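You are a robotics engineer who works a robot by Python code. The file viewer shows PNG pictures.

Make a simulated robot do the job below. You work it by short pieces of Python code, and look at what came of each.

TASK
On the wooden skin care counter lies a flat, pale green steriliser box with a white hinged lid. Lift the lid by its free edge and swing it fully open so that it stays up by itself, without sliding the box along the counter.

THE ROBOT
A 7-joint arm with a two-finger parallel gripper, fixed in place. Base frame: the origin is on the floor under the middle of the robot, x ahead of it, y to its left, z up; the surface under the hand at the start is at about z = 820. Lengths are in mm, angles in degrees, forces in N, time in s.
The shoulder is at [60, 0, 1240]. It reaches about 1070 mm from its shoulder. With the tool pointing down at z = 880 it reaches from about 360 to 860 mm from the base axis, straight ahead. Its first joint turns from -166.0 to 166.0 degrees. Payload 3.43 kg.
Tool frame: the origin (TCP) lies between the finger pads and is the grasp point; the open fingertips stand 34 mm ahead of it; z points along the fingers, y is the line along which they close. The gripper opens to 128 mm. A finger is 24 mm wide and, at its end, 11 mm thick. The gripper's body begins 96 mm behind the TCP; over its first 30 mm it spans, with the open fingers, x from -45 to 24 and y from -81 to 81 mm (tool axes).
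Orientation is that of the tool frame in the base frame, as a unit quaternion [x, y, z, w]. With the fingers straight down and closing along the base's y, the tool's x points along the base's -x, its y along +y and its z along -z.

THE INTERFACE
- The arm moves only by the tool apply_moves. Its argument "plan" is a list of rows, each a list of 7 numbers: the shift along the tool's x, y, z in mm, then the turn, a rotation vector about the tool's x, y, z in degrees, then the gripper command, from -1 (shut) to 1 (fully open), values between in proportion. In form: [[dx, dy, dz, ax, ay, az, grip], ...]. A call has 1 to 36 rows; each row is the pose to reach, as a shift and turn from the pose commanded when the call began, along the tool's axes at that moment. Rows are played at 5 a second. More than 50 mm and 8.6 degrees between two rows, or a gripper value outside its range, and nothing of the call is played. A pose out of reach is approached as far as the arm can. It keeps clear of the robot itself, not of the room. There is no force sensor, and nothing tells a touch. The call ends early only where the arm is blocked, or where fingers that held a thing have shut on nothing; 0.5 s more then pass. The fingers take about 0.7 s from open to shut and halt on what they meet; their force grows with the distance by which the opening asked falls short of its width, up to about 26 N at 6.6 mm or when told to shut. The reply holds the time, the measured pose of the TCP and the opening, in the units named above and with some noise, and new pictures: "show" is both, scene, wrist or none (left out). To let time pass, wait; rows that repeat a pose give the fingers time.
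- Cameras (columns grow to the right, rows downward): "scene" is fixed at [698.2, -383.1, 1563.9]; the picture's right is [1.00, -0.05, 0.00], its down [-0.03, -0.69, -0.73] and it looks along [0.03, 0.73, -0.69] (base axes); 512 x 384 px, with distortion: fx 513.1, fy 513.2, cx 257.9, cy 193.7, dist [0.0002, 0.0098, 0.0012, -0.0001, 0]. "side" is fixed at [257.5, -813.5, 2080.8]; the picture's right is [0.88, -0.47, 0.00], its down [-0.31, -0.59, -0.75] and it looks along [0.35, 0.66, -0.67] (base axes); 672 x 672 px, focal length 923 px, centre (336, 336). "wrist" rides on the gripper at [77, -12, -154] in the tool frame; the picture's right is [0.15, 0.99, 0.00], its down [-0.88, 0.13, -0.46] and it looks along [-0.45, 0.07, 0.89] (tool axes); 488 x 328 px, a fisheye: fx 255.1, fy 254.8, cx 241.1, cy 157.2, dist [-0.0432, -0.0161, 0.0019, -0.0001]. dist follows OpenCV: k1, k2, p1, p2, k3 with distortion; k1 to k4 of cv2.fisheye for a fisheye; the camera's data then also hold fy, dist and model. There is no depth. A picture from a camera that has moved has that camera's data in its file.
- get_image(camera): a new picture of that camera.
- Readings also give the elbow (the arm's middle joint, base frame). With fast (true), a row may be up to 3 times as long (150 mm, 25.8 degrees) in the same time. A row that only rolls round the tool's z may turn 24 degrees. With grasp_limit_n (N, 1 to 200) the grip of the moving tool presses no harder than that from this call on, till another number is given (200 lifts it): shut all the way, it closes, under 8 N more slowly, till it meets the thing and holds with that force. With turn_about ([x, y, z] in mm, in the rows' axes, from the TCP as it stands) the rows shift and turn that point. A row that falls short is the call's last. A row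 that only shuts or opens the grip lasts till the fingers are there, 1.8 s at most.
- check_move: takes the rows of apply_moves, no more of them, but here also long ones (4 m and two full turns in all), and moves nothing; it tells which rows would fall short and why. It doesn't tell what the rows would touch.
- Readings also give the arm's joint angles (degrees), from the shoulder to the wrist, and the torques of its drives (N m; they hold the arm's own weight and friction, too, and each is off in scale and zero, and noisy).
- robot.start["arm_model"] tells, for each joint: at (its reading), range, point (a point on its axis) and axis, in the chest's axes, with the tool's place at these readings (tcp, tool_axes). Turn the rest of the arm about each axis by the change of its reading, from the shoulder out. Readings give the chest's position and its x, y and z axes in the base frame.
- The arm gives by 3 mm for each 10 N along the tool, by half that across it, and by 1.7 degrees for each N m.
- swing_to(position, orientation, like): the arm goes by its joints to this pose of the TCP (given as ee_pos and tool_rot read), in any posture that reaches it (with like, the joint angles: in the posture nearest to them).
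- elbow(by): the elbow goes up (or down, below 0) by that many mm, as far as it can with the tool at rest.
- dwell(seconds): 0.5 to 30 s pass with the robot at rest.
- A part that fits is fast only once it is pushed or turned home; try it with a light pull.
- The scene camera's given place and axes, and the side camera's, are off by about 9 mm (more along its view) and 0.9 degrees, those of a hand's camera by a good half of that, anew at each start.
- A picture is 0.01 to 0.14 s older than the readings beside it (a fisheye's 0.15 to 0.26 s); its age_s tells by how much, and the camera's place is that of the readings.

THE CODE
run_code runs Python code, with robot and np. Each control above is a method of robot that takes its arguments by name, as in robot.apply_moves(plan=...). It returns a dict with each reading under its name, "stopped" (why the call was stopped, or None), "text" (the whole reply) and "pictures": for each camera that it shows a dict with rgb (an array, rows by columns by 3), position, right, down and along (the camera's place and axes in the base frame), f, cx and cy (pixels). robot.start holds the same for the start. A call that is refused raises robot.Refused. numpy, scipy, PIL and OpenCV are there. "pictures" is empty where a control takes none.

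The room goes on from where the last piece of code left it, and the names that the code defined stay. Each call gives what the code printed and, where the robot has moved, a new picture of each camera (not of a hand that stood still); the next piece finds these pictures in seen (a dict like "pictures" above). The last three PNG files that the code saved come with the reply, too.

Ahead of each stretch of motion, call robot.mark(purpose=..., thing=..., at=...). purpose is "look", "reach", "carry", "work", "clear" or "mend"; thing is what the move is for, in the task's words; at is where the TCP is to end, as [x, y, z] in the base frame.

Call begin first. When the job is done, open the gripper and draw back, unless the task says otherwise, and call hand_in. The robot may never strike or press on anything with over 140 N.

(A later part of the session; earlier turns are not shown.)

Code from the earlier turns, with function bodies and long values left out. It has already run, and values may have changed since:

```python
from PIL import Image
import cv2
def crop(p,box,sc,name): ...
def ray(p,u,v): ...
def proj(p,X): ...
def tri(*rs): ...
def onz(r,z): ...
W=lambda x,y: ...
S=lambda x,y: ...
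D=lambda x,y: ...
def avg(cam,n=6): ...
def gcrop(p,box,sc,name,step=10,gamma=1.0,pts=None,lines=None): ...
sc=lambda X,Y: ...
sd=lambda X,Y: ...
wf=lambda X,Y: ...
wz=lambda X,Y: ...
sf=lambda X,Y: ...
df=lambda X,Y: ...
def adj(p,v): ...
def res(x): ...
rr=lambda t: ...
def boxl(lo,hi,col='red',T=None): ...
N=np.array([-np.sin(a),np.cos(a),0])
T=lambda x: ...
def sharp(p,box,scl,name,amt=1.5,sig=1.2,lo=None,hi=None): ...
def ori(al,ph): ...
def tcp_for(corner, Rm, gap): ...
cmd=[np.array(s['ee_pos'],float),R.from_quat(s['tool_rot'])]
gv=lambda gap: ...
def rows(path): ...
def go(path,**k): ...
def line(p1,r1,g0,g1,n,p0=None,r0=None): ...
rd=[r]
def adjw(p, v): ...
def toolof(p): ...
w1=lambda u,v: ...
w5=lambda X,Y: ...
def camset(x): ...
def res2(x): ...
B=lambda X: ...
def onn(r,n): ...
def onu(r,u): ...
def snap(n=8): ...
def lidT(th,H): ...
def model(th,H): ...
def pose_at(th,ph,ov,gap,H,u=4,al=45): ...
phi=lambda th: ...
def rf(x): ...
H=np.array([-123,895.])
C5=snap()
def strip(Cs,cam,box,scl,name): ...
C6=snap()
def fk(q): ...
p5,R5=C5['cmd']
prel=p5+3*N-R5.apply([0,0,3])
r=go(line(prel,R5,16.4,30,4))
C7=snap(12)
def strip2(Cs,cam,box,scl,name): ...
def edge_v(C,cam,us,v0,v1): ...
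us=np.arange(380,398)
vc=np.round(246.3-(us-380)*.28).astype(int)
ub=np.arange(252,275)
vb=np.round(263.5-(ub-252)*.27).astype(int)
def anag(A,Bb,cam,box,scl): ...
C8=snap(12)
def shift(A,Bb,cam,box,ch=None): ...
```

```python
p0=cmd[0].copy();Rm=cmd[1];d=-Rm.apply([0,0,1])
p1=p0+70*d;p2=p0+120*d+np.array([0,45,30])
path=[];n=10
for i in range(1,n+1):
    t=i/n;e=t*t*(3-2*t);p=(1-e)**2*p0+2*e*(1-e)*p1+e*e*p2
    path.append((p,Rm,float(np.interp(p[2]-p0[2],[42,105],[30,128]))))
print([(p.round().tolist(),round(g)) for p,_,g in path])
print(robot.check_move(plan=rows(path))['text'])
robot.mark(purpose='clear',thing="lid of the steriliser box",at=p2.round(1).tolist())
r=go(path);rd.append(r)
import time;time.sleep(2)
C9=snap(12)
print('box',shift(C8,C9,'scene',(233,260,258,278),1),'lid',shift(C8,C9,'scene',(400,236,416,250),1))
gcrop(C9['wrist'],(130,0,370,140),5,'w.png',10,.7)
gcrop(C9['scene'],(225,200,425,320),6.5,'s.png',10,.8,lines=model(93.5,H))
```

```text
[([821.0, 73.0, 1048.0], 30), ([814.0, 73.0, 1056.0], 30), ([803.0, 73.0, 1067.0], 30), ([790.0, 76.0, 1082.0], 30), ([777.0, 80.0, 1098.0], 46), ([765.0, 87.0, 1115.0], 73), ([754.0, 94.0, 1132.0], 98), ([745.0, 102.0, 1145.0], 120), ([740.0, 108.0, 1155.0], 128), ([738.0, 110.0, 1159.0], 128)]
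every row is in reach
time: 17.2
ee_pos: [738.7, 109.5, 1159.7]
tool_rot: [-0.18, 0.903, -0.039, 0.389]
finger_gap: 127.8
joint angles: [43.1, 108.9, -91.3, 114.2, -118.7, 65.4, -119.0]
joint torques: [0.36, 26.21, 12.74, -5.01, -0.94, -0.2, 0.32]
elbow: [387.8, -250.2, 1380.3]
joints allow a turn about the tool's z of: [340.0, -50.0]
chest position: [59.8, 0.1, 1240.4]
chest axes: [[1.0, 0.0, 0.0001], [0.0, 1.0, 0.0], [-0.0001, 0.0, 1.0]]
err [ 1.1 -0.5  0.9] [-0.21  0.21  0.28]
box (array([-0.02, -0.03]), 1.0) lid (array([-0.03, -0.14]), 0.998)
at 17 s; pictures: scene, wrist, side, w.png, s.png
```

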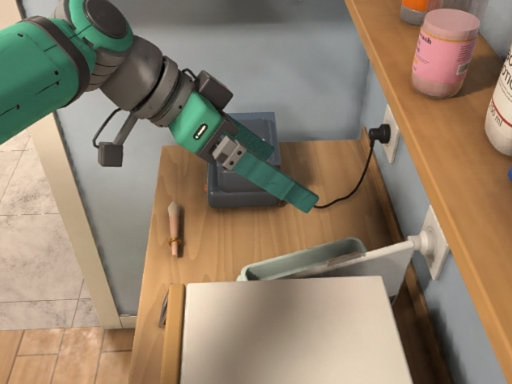

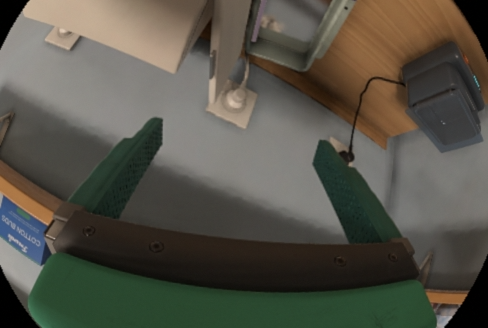

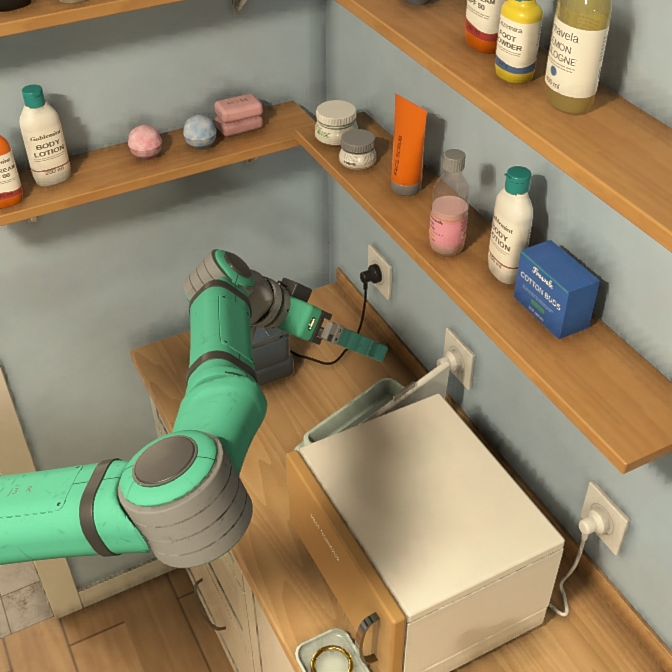

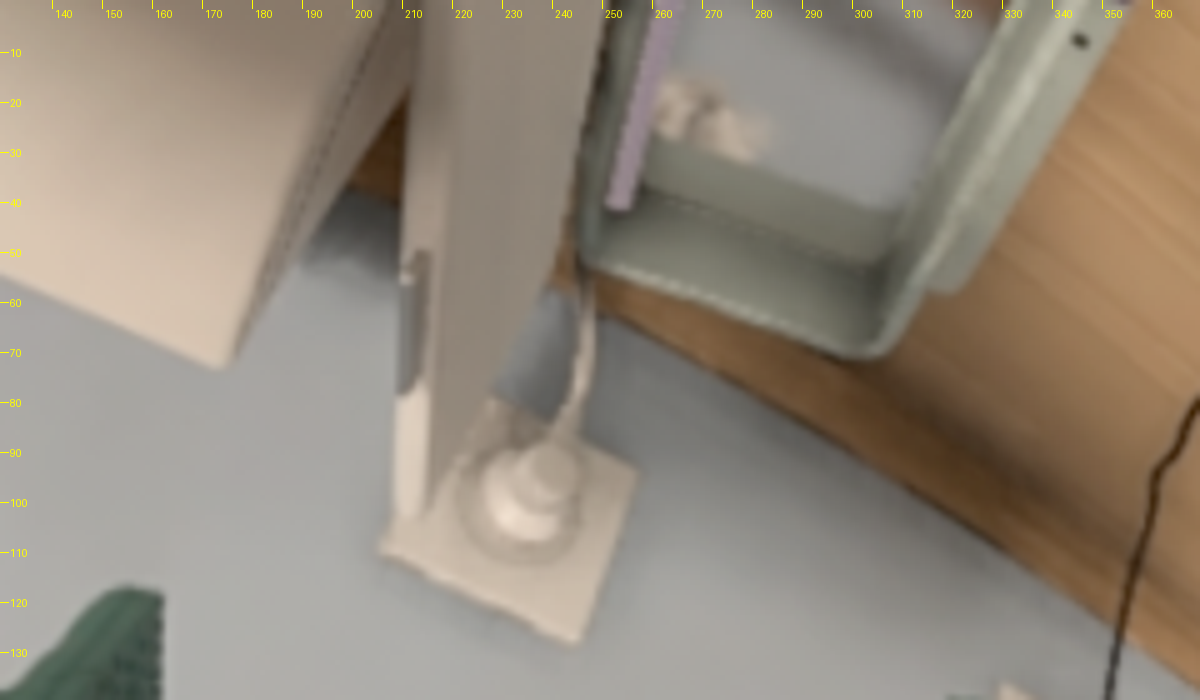

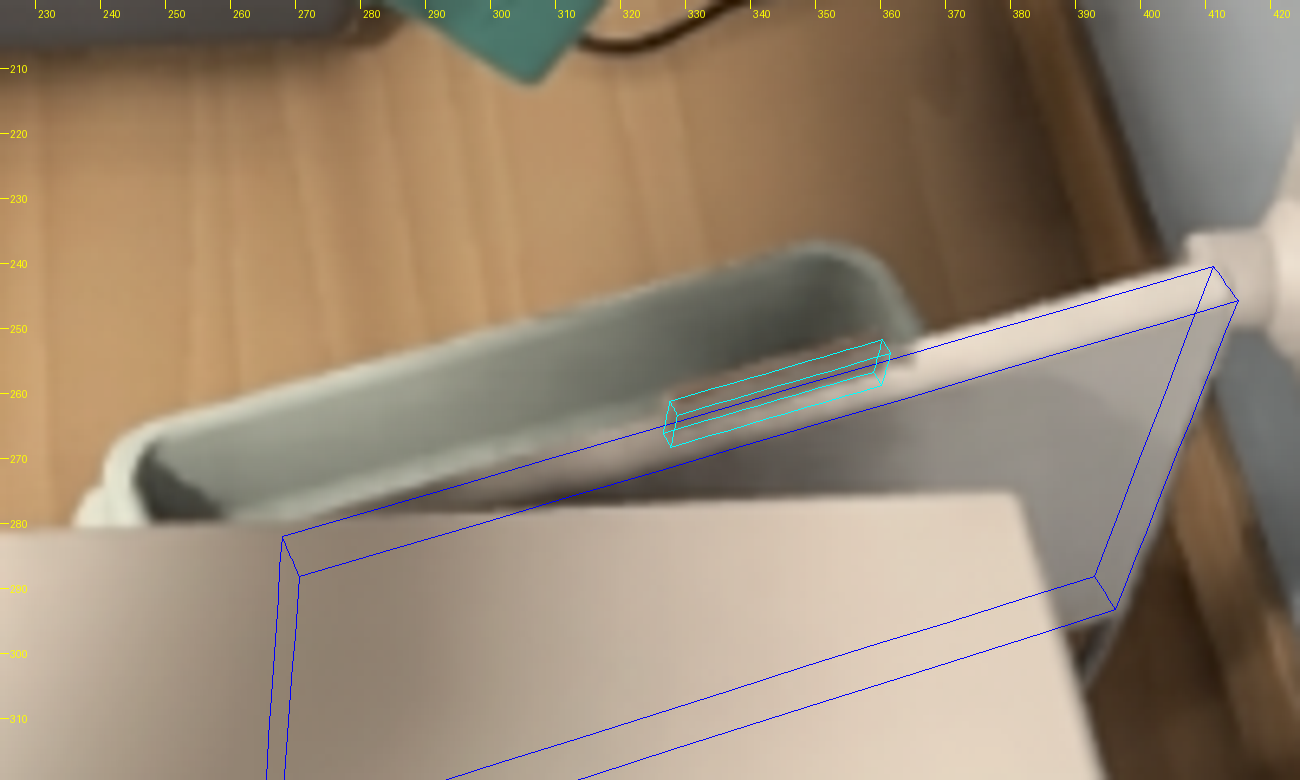

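Request:
hand_in()

```text
Handed in.
```

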